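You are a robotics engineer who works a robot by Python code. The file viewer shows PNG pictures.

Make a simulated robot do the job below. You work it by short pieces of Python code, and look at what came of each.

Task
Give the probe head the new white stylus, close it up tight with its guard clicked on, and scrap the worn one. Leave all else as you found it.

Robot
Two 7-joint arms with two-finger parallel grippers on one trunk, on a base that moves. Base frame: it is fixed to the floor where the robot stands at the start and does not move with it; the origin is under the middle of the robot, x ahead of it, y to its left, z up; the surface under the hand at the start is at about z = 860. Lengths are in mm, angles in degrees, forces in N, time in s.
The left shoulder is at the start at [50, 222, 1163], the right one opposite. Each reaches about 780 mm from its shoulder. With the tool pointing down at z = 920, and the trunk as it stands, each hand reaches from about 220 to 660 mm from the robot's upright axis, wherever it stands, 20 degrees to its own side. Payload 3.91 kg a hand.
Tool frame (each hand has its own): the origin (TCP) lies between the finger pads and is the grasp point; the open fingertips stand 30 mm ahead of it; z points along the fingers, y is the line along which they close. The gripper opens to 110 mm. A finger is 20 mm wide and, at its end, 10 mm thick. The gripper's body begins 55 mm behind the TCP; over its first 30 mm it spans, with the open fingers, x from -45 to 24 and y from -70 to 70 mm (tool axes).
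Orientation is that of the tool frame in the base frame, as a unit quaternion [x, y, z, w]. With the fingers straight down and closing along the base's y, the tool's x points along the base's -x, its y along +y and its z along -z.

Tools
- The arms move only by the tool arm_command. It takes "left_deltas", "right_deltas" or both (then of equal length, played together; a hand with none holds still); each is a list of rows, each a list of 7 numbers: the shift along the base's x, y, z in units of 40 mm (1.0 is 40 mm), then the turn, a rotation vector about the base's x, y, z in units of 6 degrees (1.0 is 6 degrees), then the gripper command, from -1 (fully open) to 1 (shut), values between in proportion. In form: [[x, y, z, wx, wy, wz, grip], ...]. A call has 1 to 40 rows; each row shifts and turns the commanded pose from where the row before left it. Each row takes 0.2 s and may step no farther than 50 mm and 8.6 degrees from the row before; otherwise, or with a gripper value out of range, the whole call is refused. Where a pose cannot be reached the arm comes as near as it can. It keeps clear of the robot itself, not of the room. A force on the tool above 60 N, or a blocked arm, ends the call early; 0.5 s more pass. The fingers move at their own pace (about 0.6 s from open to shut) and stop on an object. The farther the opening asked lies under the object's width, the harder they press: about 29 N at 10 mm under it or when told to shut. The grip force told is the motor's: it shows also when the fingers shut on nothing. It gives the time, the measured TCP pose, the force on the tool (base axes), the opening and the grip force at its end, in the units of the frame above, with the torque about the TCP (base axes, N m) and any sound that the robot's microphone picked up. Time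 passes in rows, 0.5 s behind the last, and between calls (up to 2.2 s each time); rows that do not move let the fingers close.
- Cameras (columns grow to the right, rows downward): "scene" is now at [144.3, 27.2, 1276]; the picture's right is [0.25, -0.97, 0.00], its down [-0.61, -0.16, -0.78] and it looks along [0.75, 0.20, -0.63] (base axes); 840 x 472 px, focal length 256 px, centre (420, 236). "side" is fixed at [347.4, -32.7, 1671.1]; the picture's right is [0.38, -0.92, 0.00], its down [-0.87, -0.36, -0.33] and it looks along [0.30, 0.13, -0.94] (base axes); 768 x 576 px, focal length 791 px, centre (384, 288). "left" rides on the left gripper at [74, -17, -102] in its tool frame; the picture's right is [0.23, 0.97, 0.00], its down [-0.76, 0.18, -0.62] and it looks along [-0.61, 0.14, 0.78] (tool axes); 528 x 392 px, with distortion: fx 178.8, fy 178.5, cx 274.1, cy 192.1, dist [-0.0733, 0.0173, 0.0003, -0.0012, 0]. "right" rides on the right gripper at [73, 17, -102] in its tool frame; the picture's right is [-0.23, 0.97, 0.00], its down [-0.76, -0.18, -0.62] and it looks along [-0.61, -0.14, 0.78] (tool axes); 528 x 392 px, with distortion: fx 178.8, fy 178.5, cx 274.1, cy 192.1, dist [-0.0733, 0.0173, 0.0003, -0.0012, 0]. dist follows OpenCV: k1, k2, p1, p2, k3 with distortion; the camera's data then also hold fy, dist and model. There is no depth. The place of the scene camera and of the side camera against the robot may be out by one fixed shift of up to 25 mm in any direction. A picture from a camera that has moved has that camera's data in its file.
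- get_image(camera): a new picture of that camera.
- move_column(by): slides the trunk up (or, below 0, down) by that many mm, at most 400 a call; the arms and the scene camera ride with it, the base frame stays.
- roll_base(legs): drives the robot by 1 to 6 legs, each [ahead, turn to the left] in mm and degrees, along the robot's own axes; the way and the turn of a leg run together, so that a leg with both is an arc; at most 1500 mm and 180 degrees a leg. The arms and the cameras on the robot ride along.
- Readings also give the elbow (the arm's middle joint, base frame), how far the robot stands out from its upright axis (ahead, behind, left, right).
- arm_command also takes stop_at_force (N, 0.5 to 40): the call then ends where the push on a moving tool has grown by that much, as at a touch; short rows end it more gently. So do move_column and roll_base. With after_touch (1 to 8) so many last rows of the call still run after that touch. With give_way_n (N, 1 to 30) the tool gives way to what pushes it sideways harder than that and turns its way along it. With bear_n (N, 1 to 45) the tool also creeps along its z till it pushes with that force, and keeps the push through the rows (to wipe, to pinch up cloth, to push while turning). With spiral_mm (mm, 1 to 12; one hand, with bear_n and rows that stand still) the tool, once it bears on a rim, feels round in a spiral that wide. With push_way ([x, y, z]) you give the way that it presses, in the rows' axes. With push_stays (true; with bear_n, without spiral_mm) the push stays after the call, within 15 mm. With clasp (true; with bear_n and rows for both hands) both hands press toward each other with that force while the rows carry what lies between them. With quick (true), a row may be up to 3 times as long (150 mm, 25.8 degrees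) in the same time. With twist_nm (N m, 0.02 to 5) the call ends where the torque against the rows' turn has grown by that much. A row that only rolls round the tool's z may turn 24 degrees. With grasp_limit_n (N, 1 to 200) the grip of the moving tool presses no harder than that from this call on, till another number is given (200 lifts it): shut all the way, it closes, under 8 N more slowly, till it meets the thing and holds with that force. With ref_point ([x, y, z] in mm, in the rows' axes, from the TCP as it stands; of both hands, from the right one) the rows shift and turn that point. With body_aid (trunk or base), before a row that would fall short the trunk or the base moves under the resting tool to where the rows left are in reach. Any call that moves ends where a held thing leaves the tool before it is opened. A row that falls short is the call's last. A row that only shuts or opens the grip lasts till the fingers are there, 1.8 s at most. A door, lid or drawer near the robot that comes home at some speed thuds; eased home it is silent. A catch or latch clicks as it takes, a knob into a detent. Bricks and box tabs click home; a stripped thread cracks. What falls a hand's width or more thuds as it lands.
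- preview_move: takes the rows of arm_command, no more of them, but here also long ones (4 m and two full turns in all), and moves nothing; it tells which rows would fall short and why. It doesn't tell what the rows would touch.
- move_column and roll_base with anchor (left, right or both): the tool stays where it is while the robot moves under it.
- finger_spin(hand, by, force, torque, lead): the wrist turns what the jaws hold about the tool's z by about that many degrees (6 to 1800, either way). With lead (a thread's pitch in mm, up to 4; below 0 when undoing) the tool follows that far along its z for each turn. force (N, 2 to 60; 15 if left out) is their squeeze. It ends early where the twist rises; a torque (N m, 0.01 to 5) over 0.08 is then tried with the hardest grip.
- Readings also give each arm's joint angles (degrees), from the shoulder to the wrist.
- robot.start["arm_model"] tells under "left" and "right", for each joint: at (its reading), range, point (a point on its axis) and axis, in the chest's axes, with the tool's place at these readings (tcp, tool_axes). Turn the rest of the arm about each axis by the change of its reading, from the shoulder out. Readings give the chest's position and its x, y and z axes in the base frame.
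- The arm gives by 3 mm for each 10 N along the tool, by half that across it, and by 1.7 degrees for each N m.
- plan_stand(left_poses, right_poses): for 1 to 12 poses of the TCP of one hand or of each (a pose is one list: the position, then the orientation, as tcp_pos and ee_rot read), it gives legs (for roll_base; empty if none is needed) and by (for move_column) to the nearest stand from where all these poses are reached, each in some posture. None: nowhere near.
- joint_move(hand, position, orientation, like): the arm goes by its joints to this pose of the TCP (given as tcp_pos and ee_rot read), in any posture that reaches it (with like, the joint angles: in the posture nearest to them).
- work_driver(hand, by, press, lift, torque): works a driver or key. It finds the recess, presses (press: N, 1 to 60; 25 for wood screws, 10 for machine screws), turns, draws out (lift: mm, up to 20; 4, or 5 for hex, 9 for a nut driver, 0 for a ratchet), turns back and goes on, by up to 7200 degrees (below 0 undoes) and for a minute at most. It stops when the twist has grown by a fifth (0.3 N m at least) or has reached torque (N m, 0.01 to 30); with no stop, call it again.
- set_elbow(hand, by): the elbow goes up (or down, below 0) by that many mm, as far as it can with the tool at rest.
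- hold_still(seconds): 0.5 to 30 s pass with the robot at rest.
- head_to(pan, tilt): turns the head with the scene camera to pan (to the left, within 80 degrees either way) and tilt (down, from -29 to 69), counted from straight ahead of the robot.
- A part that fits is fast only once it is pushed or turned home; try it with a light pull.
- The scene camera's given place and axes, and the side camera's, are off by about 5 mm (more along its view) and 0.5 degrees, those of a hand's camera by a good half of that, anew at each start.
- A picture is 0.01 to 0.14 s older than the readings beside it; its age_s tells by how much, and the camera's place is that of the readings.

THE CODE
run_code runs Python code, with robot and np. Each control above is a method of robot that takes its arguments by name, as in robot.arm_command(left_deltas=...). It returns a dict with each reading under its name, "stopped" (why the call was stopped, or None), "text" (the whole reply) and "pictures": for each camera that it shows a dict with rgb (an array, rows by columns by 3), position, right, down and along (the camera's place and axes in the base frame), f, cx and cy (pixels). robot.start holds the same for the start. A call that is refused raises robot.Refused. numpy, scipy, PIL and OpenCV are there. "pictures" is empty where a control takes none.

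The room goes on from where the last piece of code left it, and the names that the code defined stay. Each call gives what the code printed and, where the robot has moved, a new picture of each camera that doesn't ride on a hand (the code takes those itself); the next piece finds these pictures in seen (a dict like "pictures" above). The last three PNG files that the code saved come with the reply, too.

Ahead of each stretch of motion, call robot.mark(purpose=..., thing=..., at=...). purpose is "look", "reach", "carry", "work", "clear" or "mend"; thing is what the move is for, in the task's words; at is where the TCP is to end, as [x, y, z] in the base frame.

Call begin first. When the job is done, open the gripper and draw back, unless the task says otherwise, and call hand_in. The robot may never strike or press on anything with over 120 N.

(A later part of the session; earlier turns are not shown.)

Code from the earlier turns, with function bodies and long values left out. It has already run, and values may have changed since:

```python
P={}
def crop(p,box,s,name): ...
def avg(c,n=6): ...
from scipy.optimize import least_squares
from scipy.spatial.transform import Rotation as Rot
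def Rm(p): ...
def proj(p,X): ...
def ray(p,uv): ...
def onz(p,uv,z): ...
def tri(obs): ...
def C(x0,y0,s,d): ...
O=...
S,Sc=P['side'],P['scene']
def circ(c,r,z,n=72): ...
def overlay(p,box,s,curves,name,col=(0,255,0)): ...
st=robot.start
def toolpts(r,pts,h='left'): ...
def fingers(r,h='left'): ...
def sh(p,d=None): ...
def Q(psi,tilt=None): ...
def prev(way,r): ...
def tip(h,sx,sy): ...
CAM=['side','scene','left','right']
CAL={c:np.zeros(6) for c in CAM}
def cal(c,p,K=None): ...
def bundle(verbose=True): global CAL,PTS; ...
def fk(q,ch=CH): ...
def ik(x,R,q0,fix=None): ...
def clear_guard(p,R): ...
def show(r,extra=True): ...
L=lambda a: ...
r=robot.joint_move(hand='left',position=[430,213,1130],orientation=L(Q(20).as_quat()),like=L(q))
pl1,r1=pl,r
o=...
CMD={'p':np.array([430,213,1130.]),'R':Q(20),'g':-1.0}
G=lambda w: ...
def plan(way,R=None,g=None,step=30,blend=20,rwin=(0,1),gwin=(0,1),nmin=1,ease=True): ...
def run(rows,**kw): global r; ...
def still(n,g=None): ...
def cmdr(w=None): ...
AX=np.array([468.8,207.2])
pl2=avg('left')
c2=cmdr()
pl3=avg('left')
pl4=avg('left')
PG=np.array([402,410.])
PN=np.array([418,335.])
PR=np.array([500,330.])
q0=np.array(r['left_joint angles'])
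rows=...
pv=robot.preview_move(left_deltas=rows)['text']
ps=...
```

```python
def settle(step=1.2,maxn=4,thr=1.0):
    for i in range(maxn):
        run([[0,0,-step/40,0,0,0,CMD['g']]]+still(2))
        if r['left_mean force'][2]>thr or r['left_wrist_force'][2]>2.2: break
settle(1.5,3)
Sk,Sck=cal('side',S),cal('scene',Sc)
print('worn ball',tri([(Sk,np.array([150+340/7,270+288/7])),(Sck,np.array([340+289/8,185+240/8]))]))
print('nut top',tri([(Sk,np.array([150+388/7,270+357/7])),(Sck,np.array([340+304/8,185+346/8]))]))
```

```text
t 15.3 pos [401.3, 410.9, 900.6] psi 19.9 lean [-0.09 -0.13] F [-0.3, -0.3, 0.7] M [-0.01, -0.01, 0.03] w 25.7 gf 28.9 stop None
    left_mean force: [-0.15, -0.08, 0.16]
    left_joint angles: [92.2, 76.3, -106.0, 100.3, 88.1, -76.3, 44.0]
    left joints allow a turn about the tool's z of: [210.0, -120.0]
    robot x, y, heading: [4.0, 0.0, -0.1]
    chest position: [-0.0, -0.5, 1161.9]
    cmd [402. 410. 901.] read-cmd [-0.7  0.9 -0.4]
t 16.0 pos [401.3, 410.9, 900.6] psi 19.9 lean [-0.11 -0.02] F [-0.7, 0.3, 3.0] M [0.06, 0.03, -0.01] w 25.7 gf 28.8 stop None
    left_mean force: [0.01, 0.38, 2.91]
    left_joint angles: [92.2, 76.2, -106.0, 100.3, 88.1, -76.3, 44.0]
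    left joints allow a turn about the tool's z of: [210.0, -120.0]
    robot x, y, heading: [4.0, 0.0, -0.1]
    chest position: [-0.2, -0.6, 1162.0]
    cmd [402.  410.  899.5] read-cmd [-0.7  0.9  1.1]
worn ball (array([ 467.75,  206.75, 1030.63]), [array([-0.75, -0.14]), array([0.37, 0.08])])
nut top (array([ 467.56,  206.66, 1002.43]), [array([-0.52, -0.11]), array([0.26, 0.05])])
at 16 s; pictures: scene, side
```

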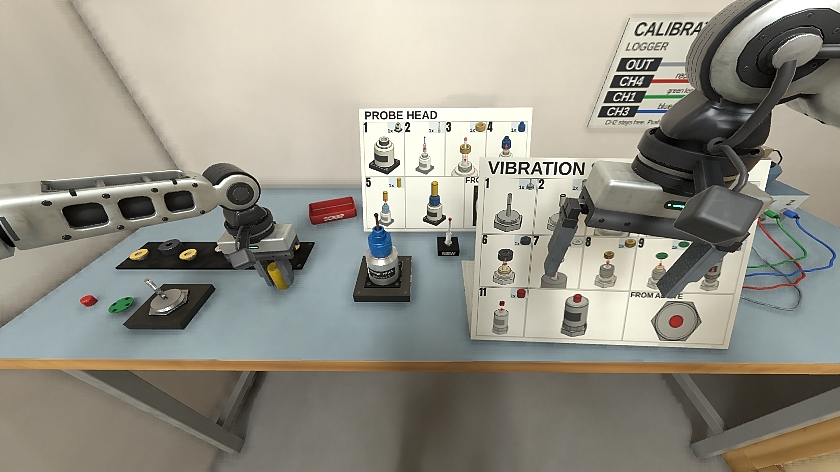

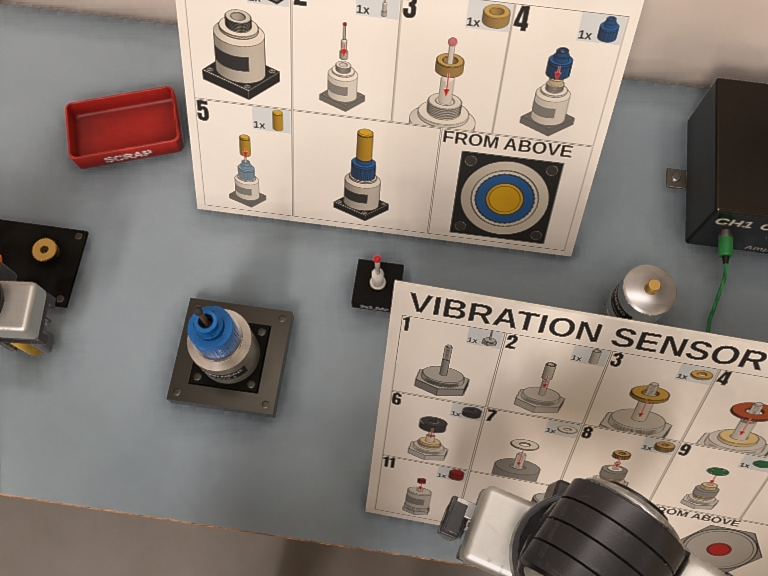

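```python
robot.mark(purpose='clear',thing='guard',at=L([*PG,900.5]))
run([[0,0,1/40,0,0,0,G(27)],[0,0,0,0,0,0,G(56)]])
plG=avg('left');cG=cmdr()
rows=plan([[*PG,1070],[*AX,1098],[*AX,988]],R=Q(-60),step=36,blend=[70,22],rwin=(0.2,0.8))+still(2)
pv=robot.preview_move(left_deltas=rows)['text'];print(len(rows),pv)
if 'short' not in pv:
    robot.mark(purpose='reach',thing='blue nut of the probe head',at=L([*AX,988]))
    run(rows)
    pl6=avg('left');c6=cmdr();ps=avg('scene')
TC=np.array([74.3,-17.3,-102.1]);RC=np.array([[0.2266,0.974,0],[-0.7622,0.1773,-0.6226],[-0.6064,0.1411,0.7825]])
def lcam(p,c):
    q=dict(p);R=Rot.from_quat(c['left_ee_rot']);q['position']=np.array(c['left_tcp_pos'])+R.apply(TC);q['right'],q['down'],q['along']=R.apply(RC);return q
cur=[circ(AX,r_,z) for r_,z in [(10,1002),(13.2,991),(21.2,980),(31,938)]]+[np.r_[AX,1030.5]]
crop(plG,(205,70,335,240),5,'c.png')
overlay(cal('left',lcam(pl6,c6)),(185,70,345,270),6,cur+fingers(c6),'a.png')
overlay(cal('scene',ps),(330,190,430,300),9,cur+fingers(c6),'b.png')
```

```text
t 16.7 pos [401.8, 408.9, 900.5] psi 19.8 lean [-0.11 -0.02] F [-0.2, -0.2, -0.3] M [-0.01, -0.01, -0.05] w 55.7 gf 0.0 stop None
    left_joint angles: [92.1, 76.2, -106.1, 100.3, 88.0, -76.2, 44.1]
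    left joints allow a turn about the tool's z of: [210.0, -120.0]
    robot x, y, heading: [4.0, 0.0, -0.1]
    chest position: [-0.0, -0.5, 1161.9]
    cmd [402.  410.  900.5] read-cmd [-0.2 -1.1  0. ]
20 every row is in reach
t 20.8 pos [468.0, 206.7, 988.3] psi -59.7 lean [0.21 0.14] F [-0.3, 0.7, -0.8] M [-0.01, -0.01, 0.0] w 55.7 gf 0.0 stop None
    left_mean force: [0.01, -0.22, -0.63]
    left_joint angles: [96.8, 45.1, -96.3, 96.8, 94.4, -88.0, -8.6]
    left joints allow a turn about the tool's z of: [160.0, -180.0]
    robot x, y, heading: [4.0, 0.0, -0.1]
    chest position: [-0.0, -0.5, 1161.9]
    cmd [468.8 207.2 988. ] read-cmd [-0.8 -0.5  0.3]
at 21 s; pictures: scene, side, c.png, a.png, b.png
```

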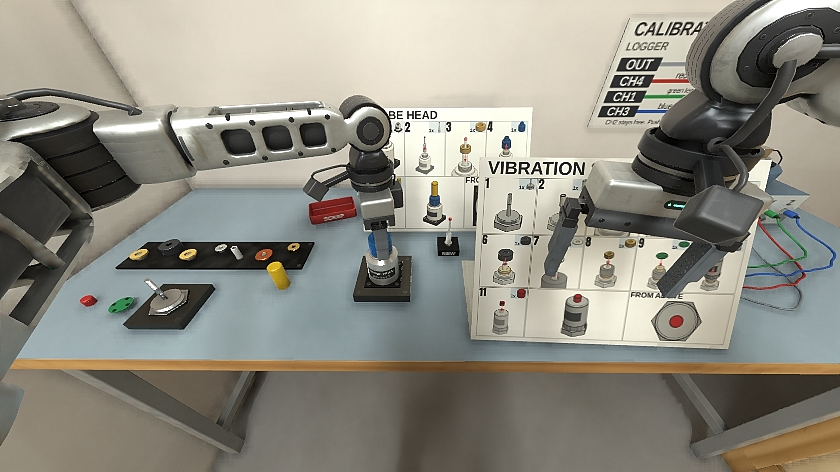

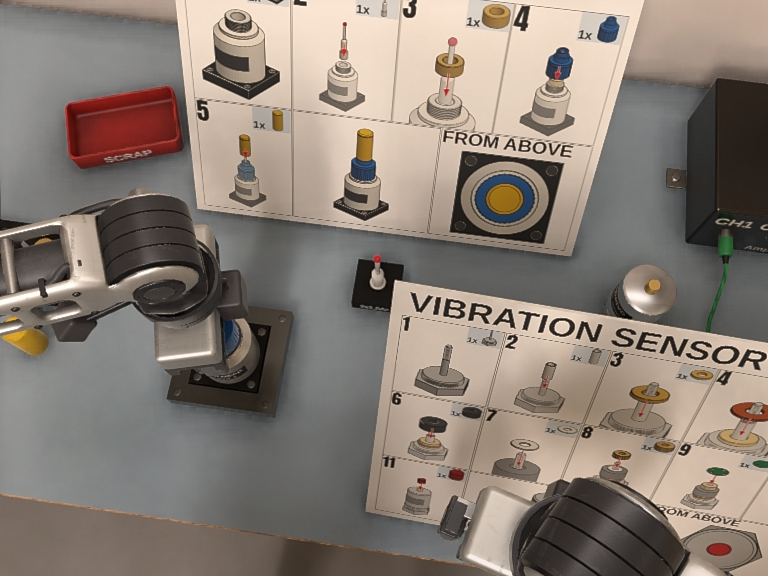

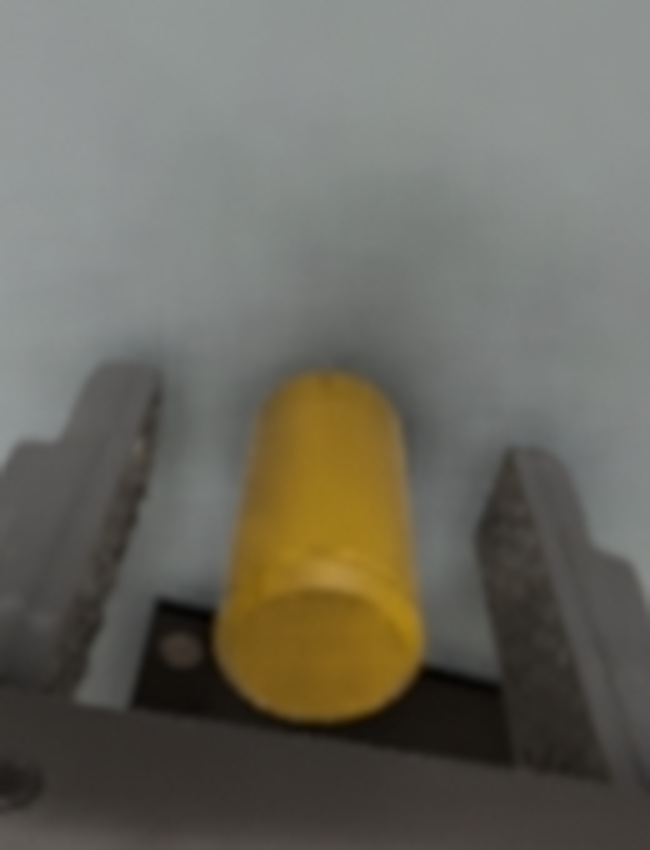

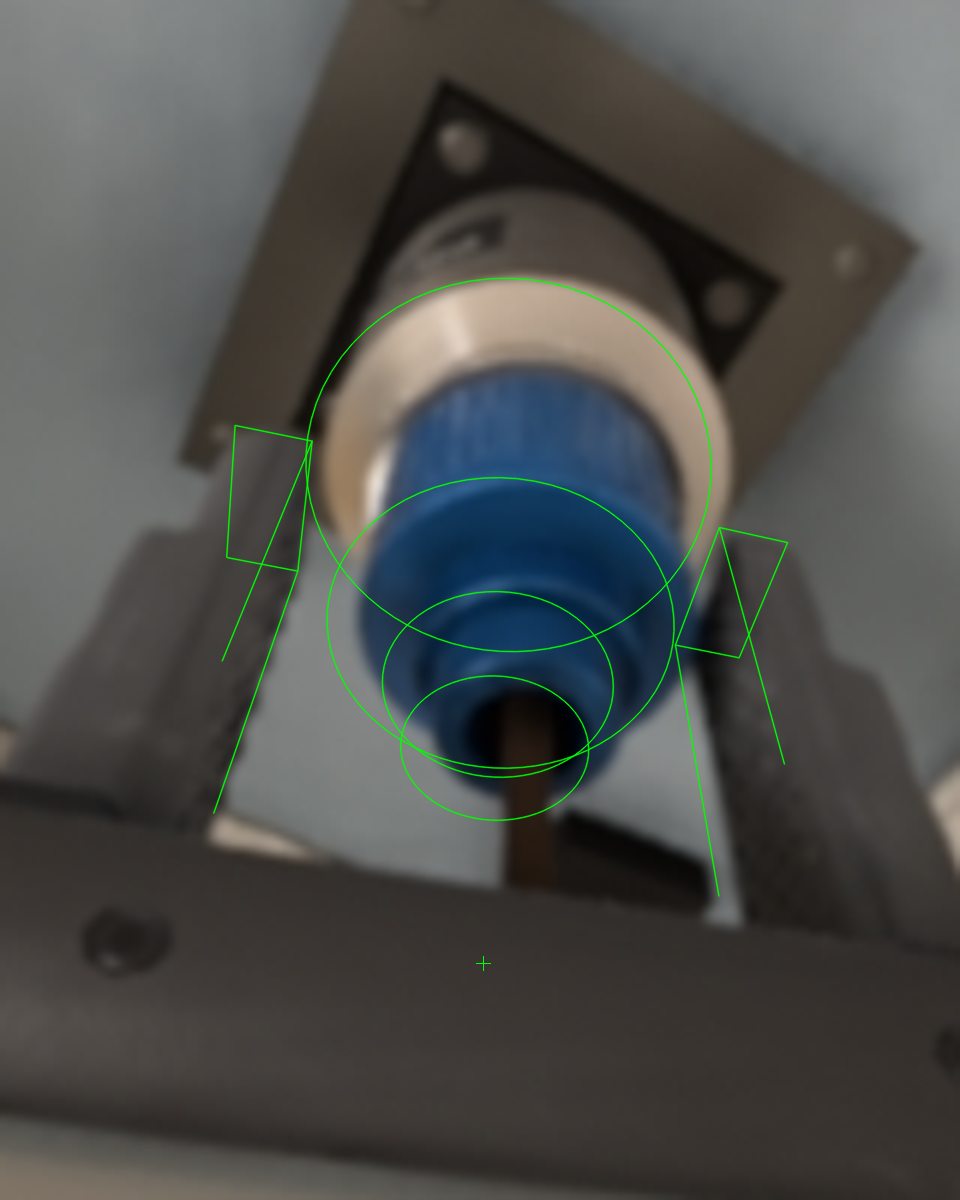

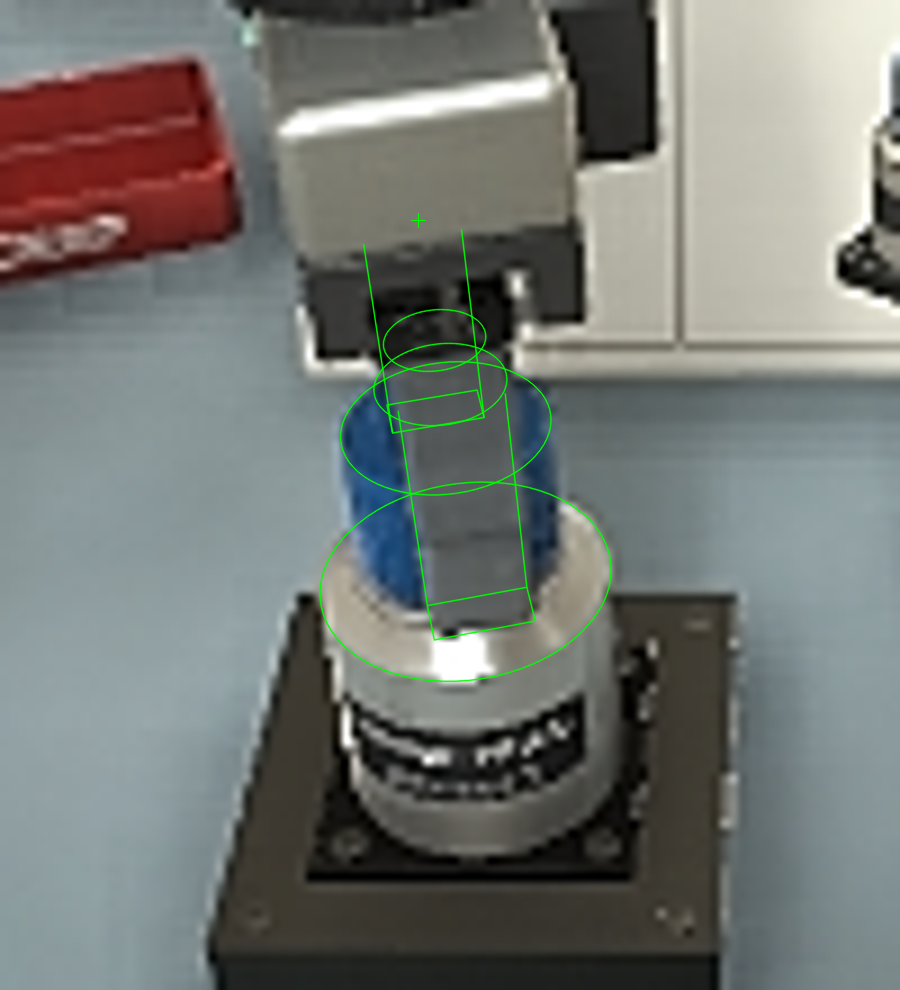

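```python
c0={'left_tcp_pos':np.array([331.7,228.2,1086.0]),'left_ee_rot':Q(0).as_quat(),'left_width':110.2}
c1={'left_tcp_pos':np.array([430,213,1130.]),'left_ee_rot':Q(20).as_quat(),'left_width':110.2}
o2=C(205,70,7,{'NL':(838,165),'FR':(146,517),'FL':(614,657),'sNL':(775,187),'sNR':(291,14),'sFR':(191,484),'iNR':(364,157),'iNL':(650,259),'top':(446,903),tip('left',1,1):(694,620),tip('left',-1,1):(645,742)})
o6=C(185,70,6,{'FL':(921,246),'iNL':(462,146),'NR':(178,461),'sNR':(219,433),'ntop':(525,732)})
oG=C(205,70,5,{tip('left',1,1):(507,448),tip('left',-1,1):(474,537),tip('left',1,-1):(162,370)})
o3=C(205,70,7,{tip('left',1,1):(592,596),tip('left',1,-1):(362,546)})
c3=dict(c2);c3['left_width']=25.7
O['side'].update(C(150,270,7,dict(FL=(283,196),ntop=(388,357))));O['scene'].update(C(340,185,8,dict(ntop=(304,346),FL=(187,569))))
V=[('side',S,st,O['side']),('scene',Sc,st,O['scene']),('right',P['right'],st,O['right']),('left',lcam(P['left'],c0),c0,O['left']),('left',lcam(pl1,c1),c1,o),('left',lcam(pl2,c2),c2,o2),('left',lcam(pl6,c6),c6,o6),('left',lcam(plG,cG),cG,oG),('left',lcam(pl3,c3),c3,o3)]
def bundle2():
    global CAL,PTS,DV
    cnt={}
    for c,p,r_,o in V:
        for k in o:
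            if isinstance(k,str): cnt.setdefault(k,[]).append((cal(c,p),o[k]))
    nm=[k for k in cnt if len(cnt[k])>1];nv=len(V)
    x0=np.r_[np.concatenate([CAL[c] for c in CAM]),CAL['sh'],0,0,0,np.zeros(6*nv),np.concatenate([tri(cnt[k])[0] for k in nm])]
    def un(x):
        K={c:x[6*i:6*i+6] for i,c in enumerate(CAM)};K['sh']=x[24:27];K['f']=x[27:30]
        return K,x[30:30+6*nv].reshape(-1,6),dict(zip(nm,x[30+6*nv:].reshape(-1,3)))
    def res(x,show=False):
        K,D,X=un(x);out=[K['sh']/15,K['f']/np.array([1,.5,.5]),(D/np.array([.6,.6,.6,.15,.15,.15])).ravel()]
        for c in CAM: out.append(K[c]/(np.array([3,3,5,.35,.35,.35])*(1 if c in('side','scene') else .7)))
        for i,(c,p,r_,o) in enumerate(V):
            q=cal(c,p,K);es=[];t=np.array(r_['left_tcp_pos']);Ri=Rot.from_rotvec(-D[i,3:],degrees=True)
            for k,uv in o.items():
                s=0.35
                if isinstance(k,str):
                    if k not in X: continue
                    Y=X[k]
                    if c=='left': Y=t+Ri.apply(Y-t-D[i,:3])
                else:
                    _,h,sx,sy=k;f=K['f'];Y=toolpts(r_,[(sx*(10+f[0]),sy*(r_[h+'_width']/2+f[1]),30+f[2])],h)[0];s=0.45 if c=='left' else 1.2
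                e=proj(q,Y)-uv;out.append(e/s);es.append(e)
            if show: print(c,'rms',np.sqrt(np.mean(np.square(es))).round(2),'max',np.abs(es).max().round(2),D[i])
        for g in (['NL','NR','FR','FL'],['sNL','sNR','sFR'],['NLb','NRb','bNLb','bNRb']):
            z=np.array([X[k][2] for k in g]);out.append((z-z.mean())/0.5)
        out.append(((X['sNL']+X['sFR'])/2-X['top'])[:2]/0.5);out.append((X['ntop']-X['top'])[:2]/0.3)
        out.append([(X['NRb'][2]-860.5)/1.0])
        return np.concatenate(out)
    s=least_squares(res,x0);CAL,DV,PTS=un(s.x);res(s.x,True);print(CAL)
    for k in ['top','ntop','ball','NRb','NR','bFL']: print(k,PTS[k])
bundle2()
print('axis in cmd frame at this pose',PTS['ntop'][:2]-DV[6,:2],' at guard pose',PTS['top'][:2]-DV[5,:2])
```

```text
side rms 0.24 max 0.64 [-0.  0. -0.  0.  0. -0.]
scene rms 0.21 max 0.62 [-0. -0.  0. -0.  0. -0.]
right rms 0.28 max 0.75 [ 0.  0.  0. -0.  0. -0.]
left rms 0.26 max 0.64 [ 0.21  0.44  0.37  0.05 -0.02 -0.02]
left rms 0.22 max 0.54 [ 0.27 -0.13 -0.1  -0.06 -0.14 -0.12]
left rms 0.35 max 0.84 [-0.84  0.16 -0.24 -0.02  0.07 -0.05]
left rms 0.53 max 1.02 [ 0.4  -0.46  0.12  0.03 -0.08  0.16]
left rms 0.34 max 0.61 [-0. -0.  0.  0. -0.  0.]
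left rms 0.18 max 0.23 [-0.  0.  0. -0. -0.  0.]
{'side': array([-0.31, -0.03, -0.31, -0.09,  0.12,  0.17]), 'scene': array([-0.28, -0.01,  0.02,  0.18,  0.43,  0.05]), 'left': array([ 2.62,  2.02,  2.49,  0.27, -0.1 , -0.04]), 'right': array([-0.86, -2.35,  1.98, -0.18,  0.12, -0.1 ]), 'sh': array([-4.59, 13.86,  2.95]), 'f': array([-0.58,  0.61, -0.12])}
top [ 470.14  208.03 1046.44]
ntop [470.1  208.17 998.97]
ball [601.7   97.84 948.69]
NRb [431.29 140.82 860.35]
NR [431.17 140.99 878.07]
bFL [619.21 127.82 876.7 ]
axis in cmd frame at this pose [469.7  208.63]  at guard pose [470.98 207.87]
at 21 s; pictures: none, as the robot has not moved
```

```python
AX0=AX.copy();AX=np.array([470.3,208.2])
robot.mark(purpose='reach',thing='blue nut of the probe head',at=L([*AX,988]))
d=(AX-CMD['p'][:2])/40
run([L([d[0],d[1],0,0,0,0,G(50)]),[0,0,0,0,0,0,1.0]]+still(2,1.0))
pl7=avg('left');c7=cmdr()
cur=[circ(AX,r_,z) for r_,z in [(10,999),(13.2,990),(21.2,978),(31,936)]]
overlay(cal('left',lcam(pl7,c7)),(185,70,345,270),6,cur+fingers(c7),'a.png')
```

```text
t 21.9 pos [469.8, 207.5, 987.4] psi -59.7 lean [0.16 0.04] F [-0.2, -0.6, 0.2] M [0.01, 0.01, 0.01] w 40.3 gf 28.9 stop None
    left_mean force: [-0.1, 0.0, 0.34]
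    left_joint angles: [96.7, 45.0, -96.3, 96.3, 94.5, -88.1, -9.0]
    left joints allow a turn about the tool's z of: [160.0, -180.0]
    robot x, y, heading: [4.0, 0.0, -0.1]
    chest position: [-0.0, -0.5, 1161.9]
    cmd [470.3 208.2 988. ] read-cmd [-0.5 -0.7 -0.6]
at 22 s; pictures: scene, side, a.png
```

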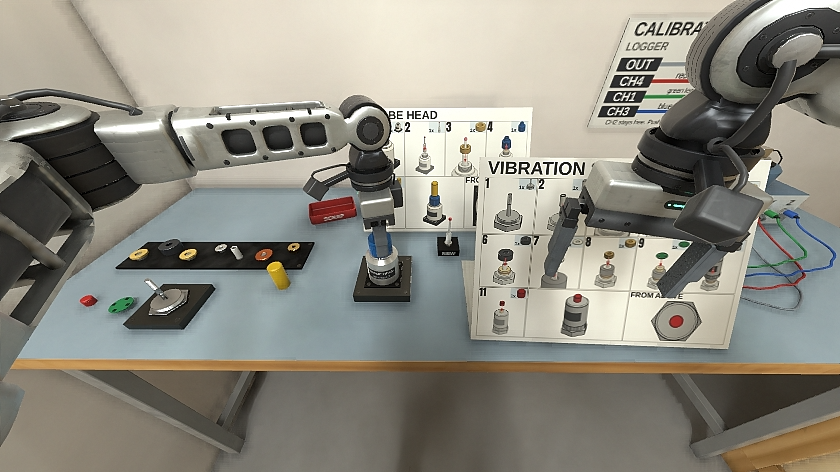

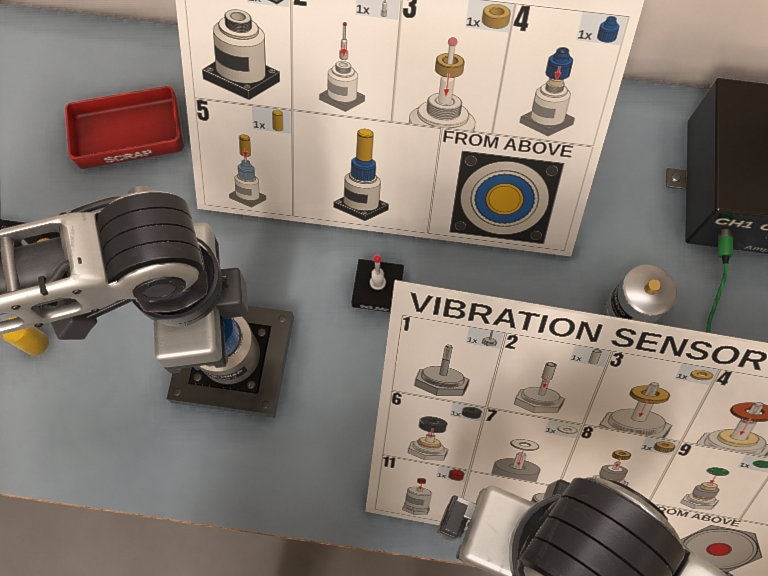

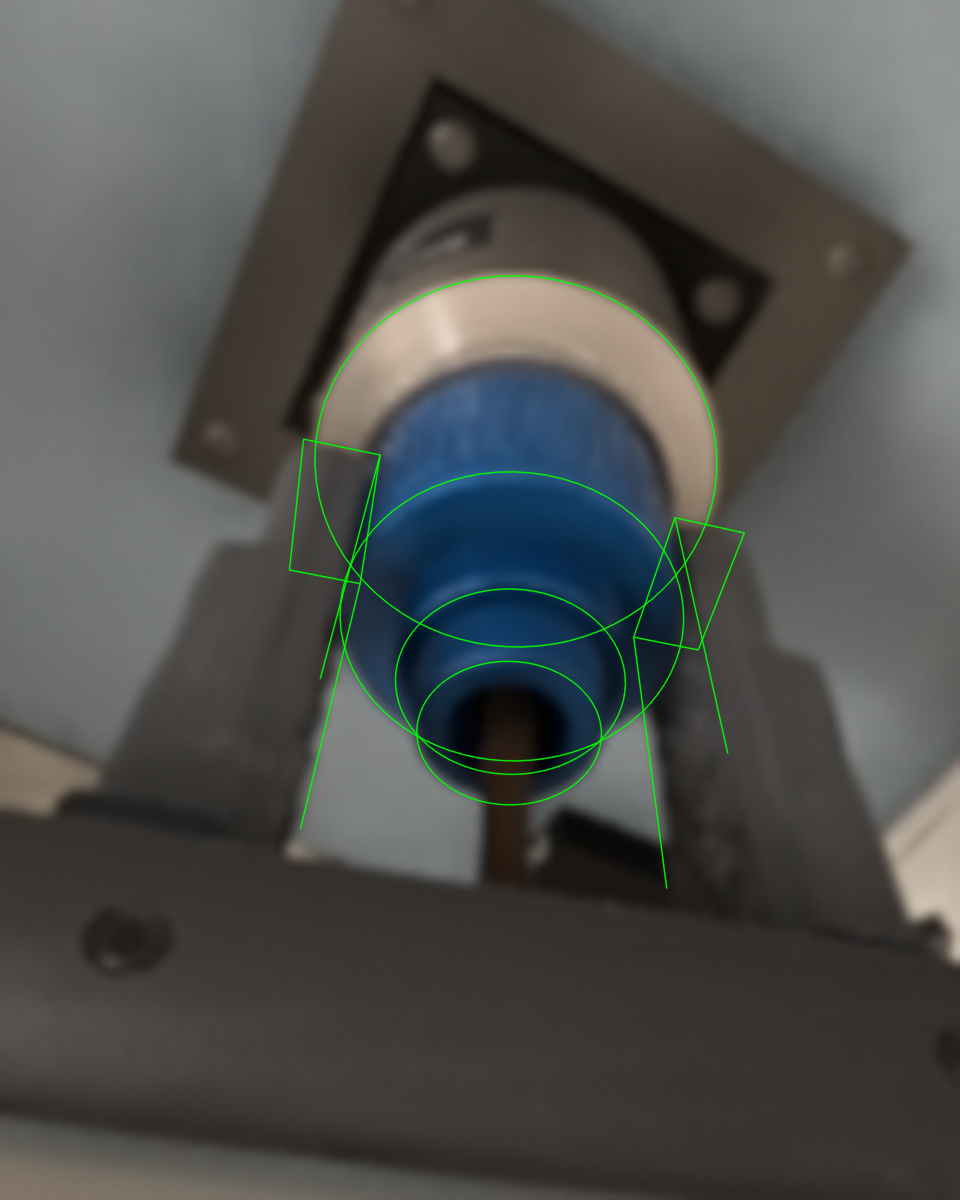

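```python
robot.mark(purpose='work',thing='blue nut of the probe head',at=L([*AX,988]))
run([[0,0,0,0,0,1.0/6,1.0]]*3)
```

```text
t 22.8 pos [470.2, 207.6, 987.4] psi -57.8 lean [0.11 0.2 ] F [0.6, 1.5, 0.6] M [-0.02, 0.06, -0.31] w 40.3 gf 29.3 stop None
    left_joint angles: [96.7, 45.0, -96.2, 96.2, 94.5, -88.1, -6.8]
    left joints allow a turn about the tool's z of: [160.0, -180.0]
    robot x, y, heading: [4.0, 0.0, -0.1]
    chest position: [0.1, -0.5, 1161.9]
    cmd [470.3 208.2 988. ] read-cmd [-0.1 -0.6 -0.6]
at 23 s; pictures: scene, side
```

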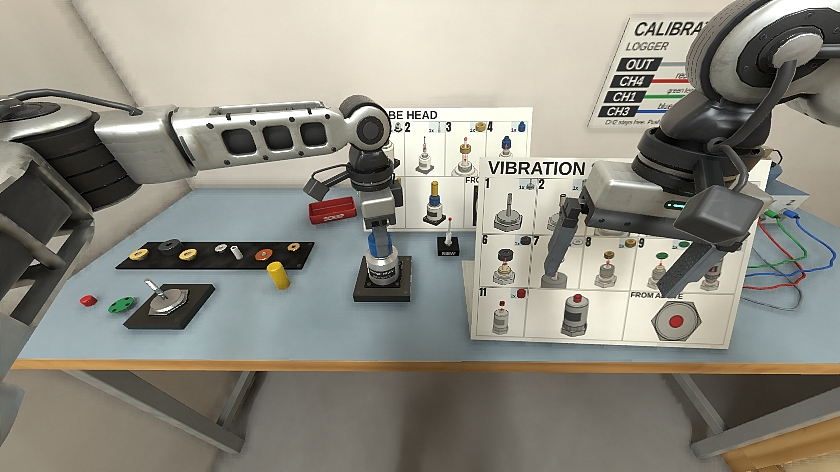

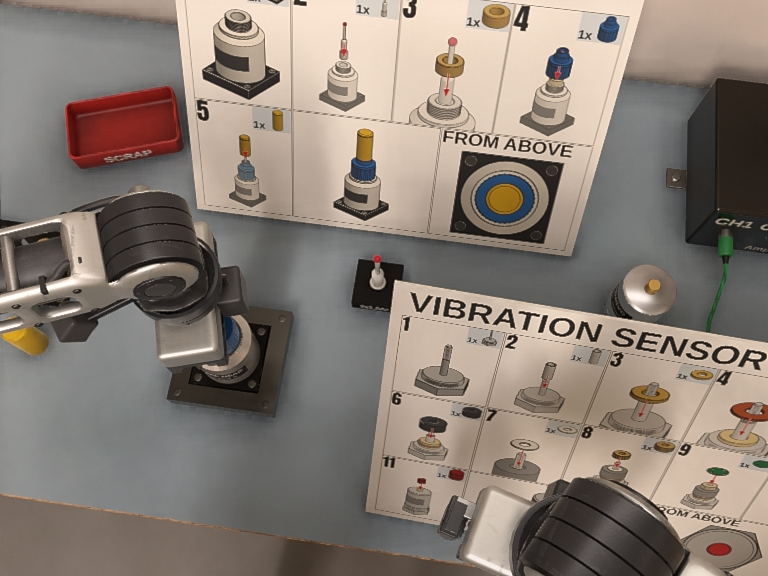

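```python
run([[0,0,0,0,0,a/6,1.0] for a in (1.5,2,2.5,3)])
if abs(r['left_moment'][2])<0.7:
    run([[0,0,a/360*2/40,0,0,a/6,1.0] for a in (4,6,8,12,16,18,18,18,14,7)]+still(2))
pl8=avg('left');c8=cmdr()
overlay(cal('left',lcam(pl8,c8)),(185,70,345,270),6,cur+fingers(c8),'a.png')
```

```text
t 23.8 pos [470.3, 207.7, 987.4] psi -48.6 lean [-0.06  0.15] F [0.7, 0.4, 0.0] M [0.01, 0.0, -0.23] w 40.3 gf 29.1 stop None
    left_joint angles: [96.5, 45.0, -96.0, 96.2, 94.4, -88.2, 2.3]
    left joints allow a turn about the tool's z of: [170.0, -170.0]
    robot x, y, heading: [4.0, 0.0, -0.1]
    chest position: [-0.0, -0.5, 1161.9]
    cmd [470.3 208.2 988. ] read-cmd [ 0.  -0.5 -0.6]
t 26.3 pos [469.3, 207.8, 990.1] psi 73.0 lean [-0.16  0.02] F [-1.7, 2.8, 0.4] M [0.03, 0.0, -0.04] w 40.3 gf 28.9 stop None
    left_mean force: [-0.97, 2.02, 0.09]
    left_joint angles: [99.5, 44.8, -100.0, 96.1, 96.4, -86.1, 123.5]
    left joints allow a turn about the tool's z of: [290.0, -50.0]
    robot x, y, heading: [4.0, 0.0, -0.1]
    chest position: [-0.7, 1.1, 1163.7]
    cmd [470.3  208.2  988.67] read-cmd [-1.   -0.4   1.43]
at 26 s; pictures: scene, side, a.png
```

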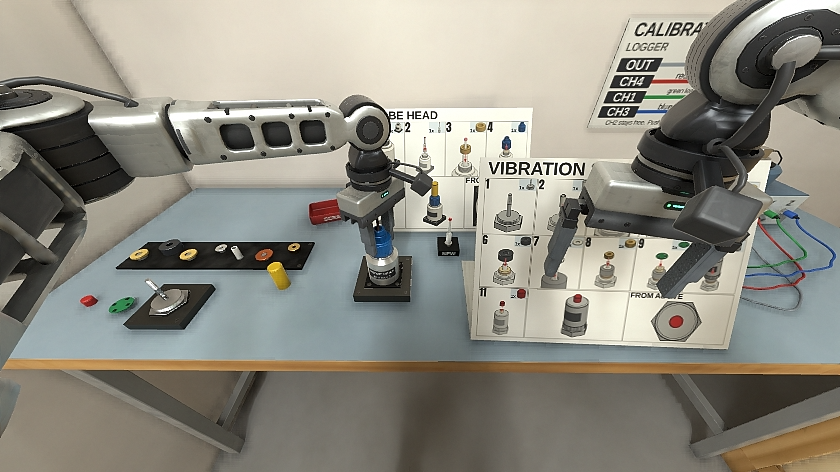

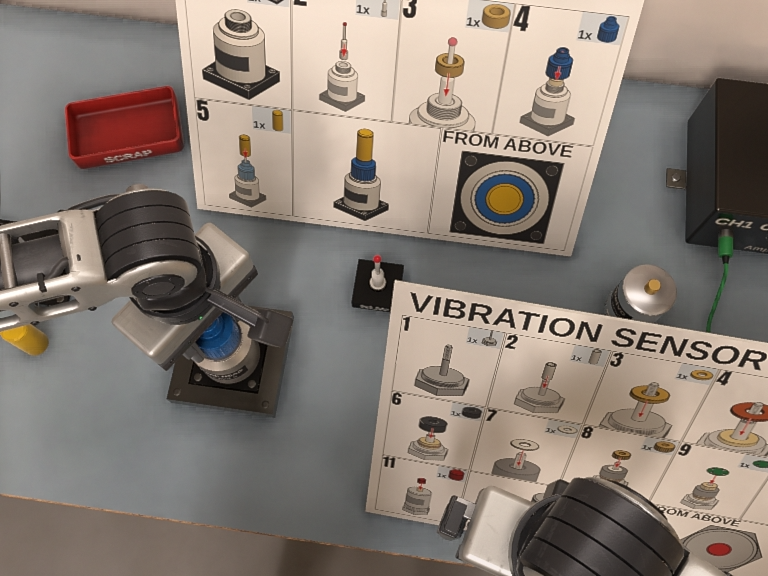

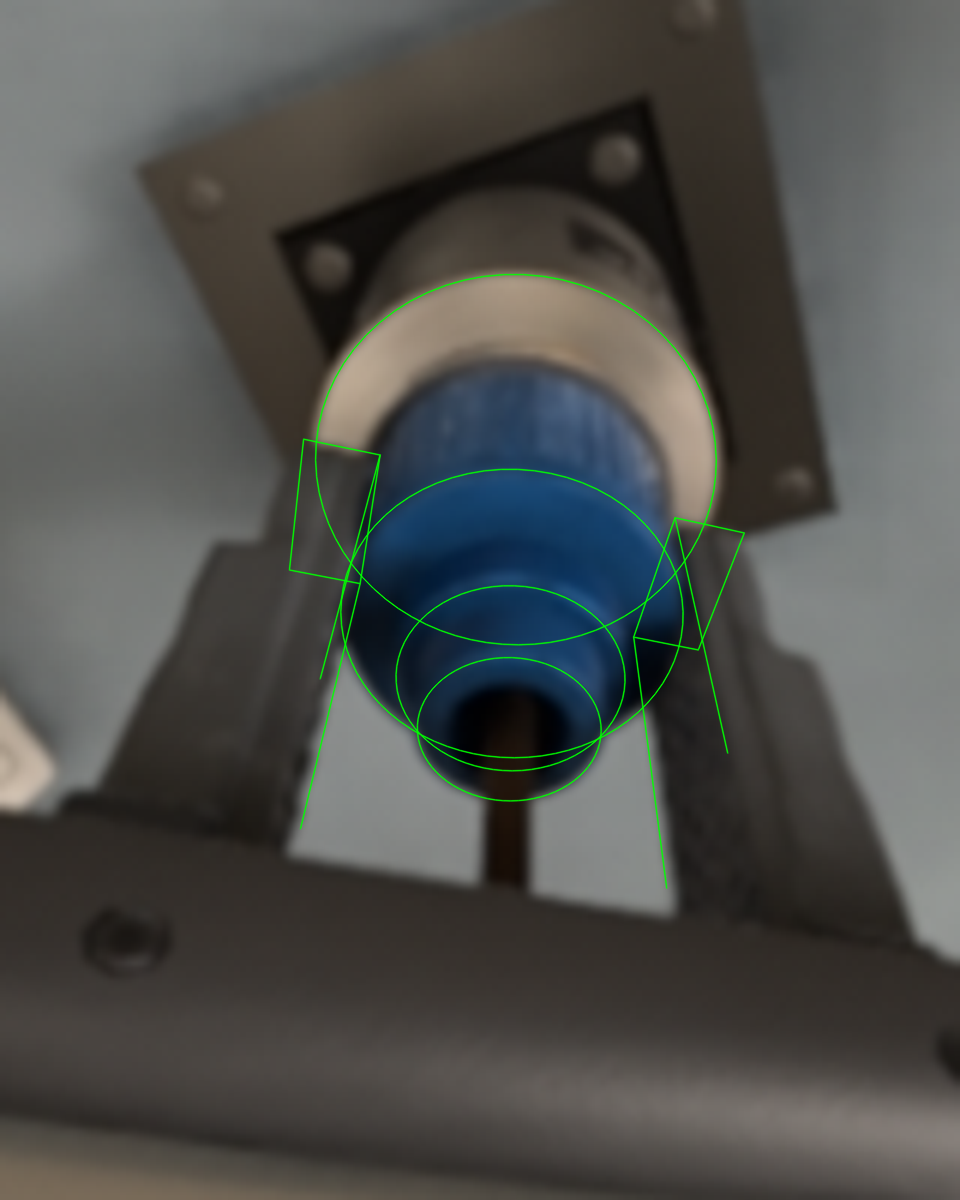

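```python
robot.mark(purpose='work',thing='blue nut of the probe head',at=L([*AX,994]))
r=robot.finger_spin(hand='left',by=-1500,force=15,lead=-2);show(r)
pl9=avg('left');crop(pl9,(185,70,345,270),6,'a.png')
ps=avg('scene');crop(ps,(340,185,420,305),8,'b.png')
```

```text
t 70.1 pos [469.9, 209.1, 999.8] psi 103.4 lean [-0.22  0.46] F [0.2, -0.5, -1.4] M [0.01, 0.0, -0.03] w 40.3 gf 14.7 stop it has come off its thread and is still held
    left_joint angles: [69.1, 39.2, -55.5, 95.9, 74.8, -112.1, 152.1]
    robot x, y, heading: [4.0, 0.0, -0.1]
    chest position: [0.1, -0.7, 1163.7]
    fingers rolled: -1110.0
    strokes: 7
    stopped: it has come off its thread and is still held
at 70 s; pictures: scene, side, a.png, b.png
```

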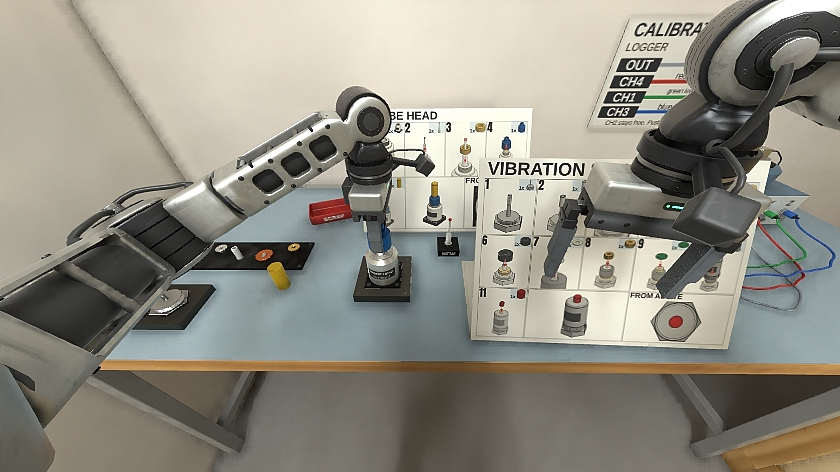

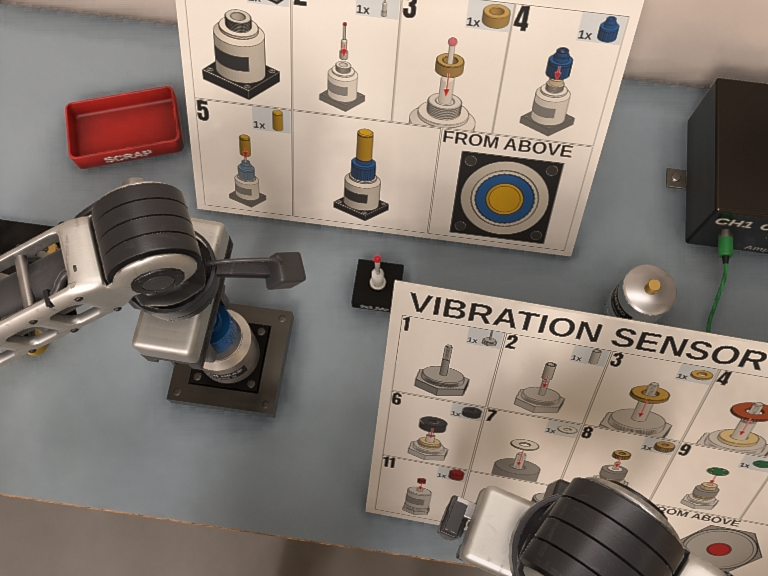

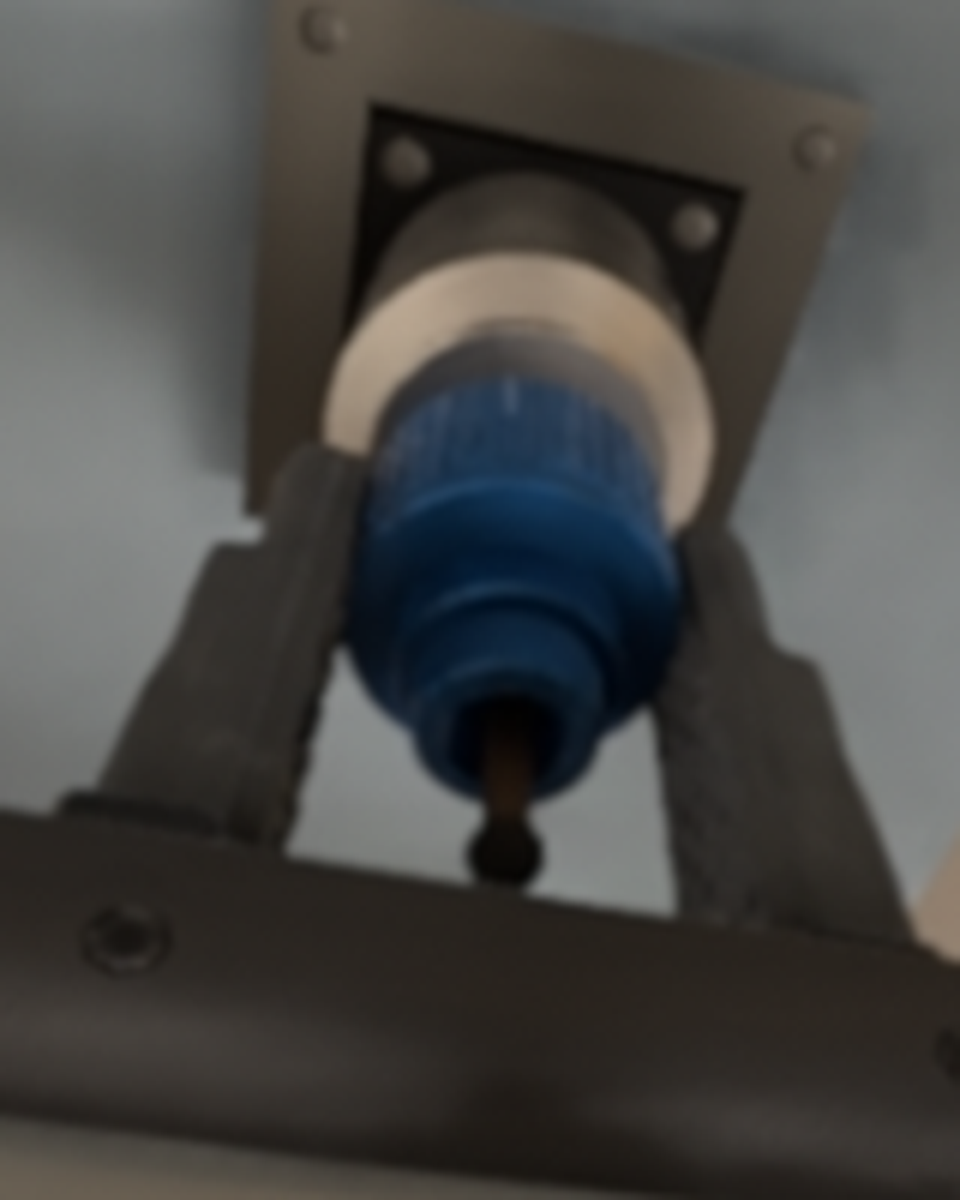

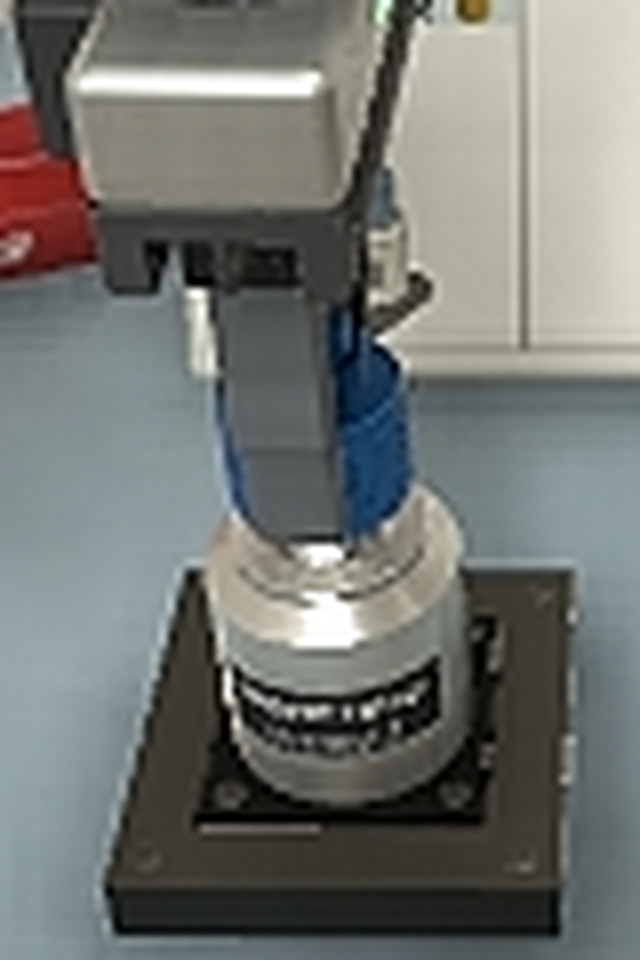

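```python
from scipy.ndimage import map_coordinates, gaussian_filter
def pnp(p,c,o,sig=(1.5,.3)):
    def mk(x):
        d=dict(c);d['left_tcp_pos']=np.array(c['left_tcp_pos'])+x[:3];d['left_ee_rot']=(Rot.from_rotvec(x[3:],degrees=True)*Rot.from_quat(c['left_ee_rot'])).as_quat();return d
    def f(x):
        q=cal('left',lcam(p,mk(x)));return np.r_[np.concatenate([(proj(q,PTS[k])-o[k])/.35 for k in o]),x[:3]/sig[0],x[3:]/sig[1]]
    s=least_squares(f,np.zeros(6));return s.x,np.abs(s.fun[:-6]).max()*.35
CMD.update(p=np.r_[AX,999.5],R=Q(103),g=1.0)
c9=cmdr()
print(pnp(pl9,c9,C(185,70,6,dict(NR=(872,102),sNR=(816,148),sFR=(322,29),iFR=(405,162),iNR=(693,227),FL=(243,514)))))
print(pnp(pl8,c8,C(185,70,6,dict(FR=(135,167),sFR=(204,192),sNR=(693,13),iFR=(326,267),iNR=(615,158),NL=(838,511),sNL=(793,484)))))
print(pnp(pl7,c7,C(185,70,6,dict(FL=(915,243),iNL=(452,144),NR=(170,458),sNR=(218,434)))))
print(r['left_elbow'],fk(np.array(r['left_joint angles']),np.array(r['chest position']))[0])
overlay(cal('left',lcam(pl9,c9)),(185,70,345,270),6,[circ(AX,r_,z) for r_,z in [(10,999+12.5),(13.2,990+12.5),(21.2,978+12.5),(31,936)]]+[np.r_[AX,1029]],'a.png')
rows=plan([[*AX,1122],[*PN,1080],[*PN,909]],R=Q(20),step=30,blend=[16,70],rwin=(0.35,0.85))
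print(len(rows),robot.preview_move(left_deltas=rows)['text'])
```

```text
(array([ 0.01,  0.33, -0.28,  0.24, -0.09,  0.16]), np.float64(0.5154765161691302))
(array([-0.48,  0.33, -0.02, -0.09, -0.17,  0.13]), np.float64(0.6246667629654752))
(array([ 0.37, -0.44,  0.06, -0.14,  0.04,  0.11]), np.float64(0.5727998562911694))
[276.2, 398.4, 1089.6] [470.71 207.91 999.99]
21 every row is in reach
at 70 s; pictures: scene, side, a.png
```

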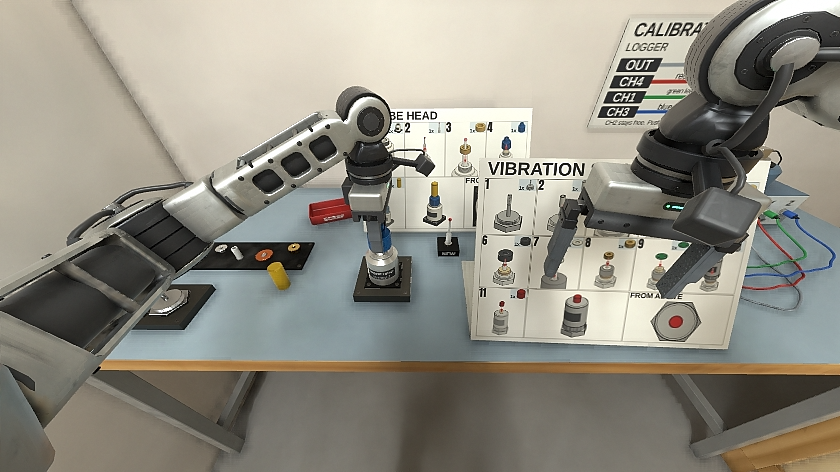

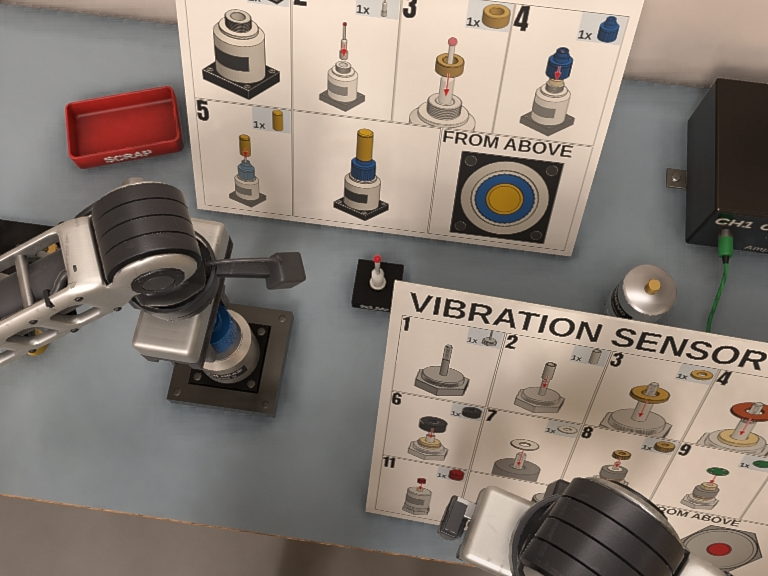

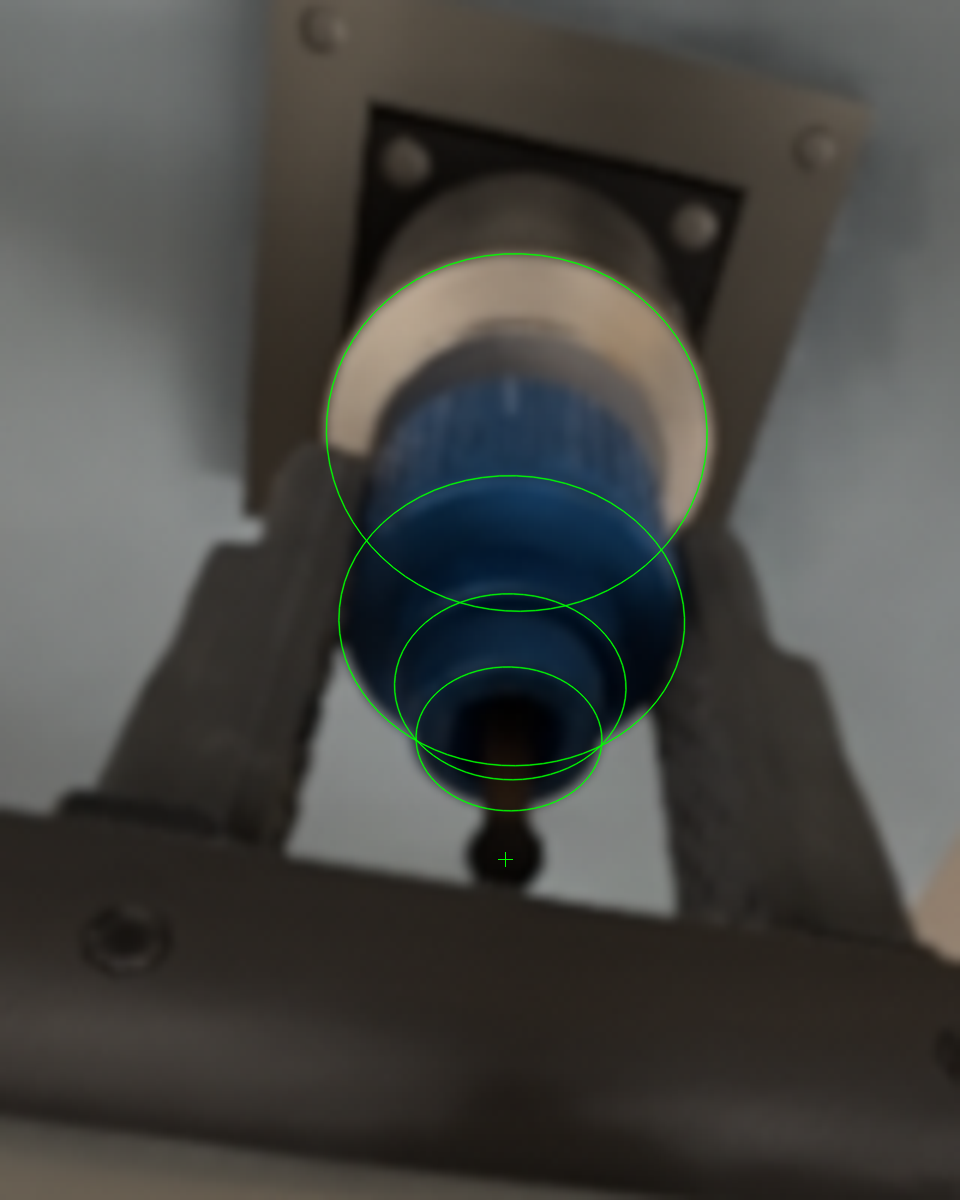

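```python
robot.mark(purpose='carry',thing='blue nut of the probe head',at=L([*PN,903]))
run([[0,0,d/40,0,0,0,1.0] for d in (3,5,7,8,9,10,12,13,13,11)])
ps=avg('scene');crop(ps,(330,150,430,305),7,'b.png')
pl10=avg('left');c10=cmdr();crop(pl10,(185,50,345,250),6,'a.png')
```

```text
t 72.6 pos [471.5, 208.6, 1090.2] psi 103.4 lean [-0.22  0.46] F [-0.4, -0.2, 0.0] M [0.01, 0.01, 0.02] w 40.2 gf 29.1 stop None
    left_joint angles: [94.5, 41.8, -74.5, 91.6, 93.9, -108.8, 154.2]
    left joints allow a turn about the tool's z of: [320.0, -20.0]
    robot x, y, heading: [4.0, 0.0, -0.1]
    chest position: [0.1, -0.3, 1165.6]
    cmd [ 470.3  208.2 1090.5] read-cmd [ 1.2  0.4 -0.3]
at 73 s; pictures: scene, side, b.png, a.png
```

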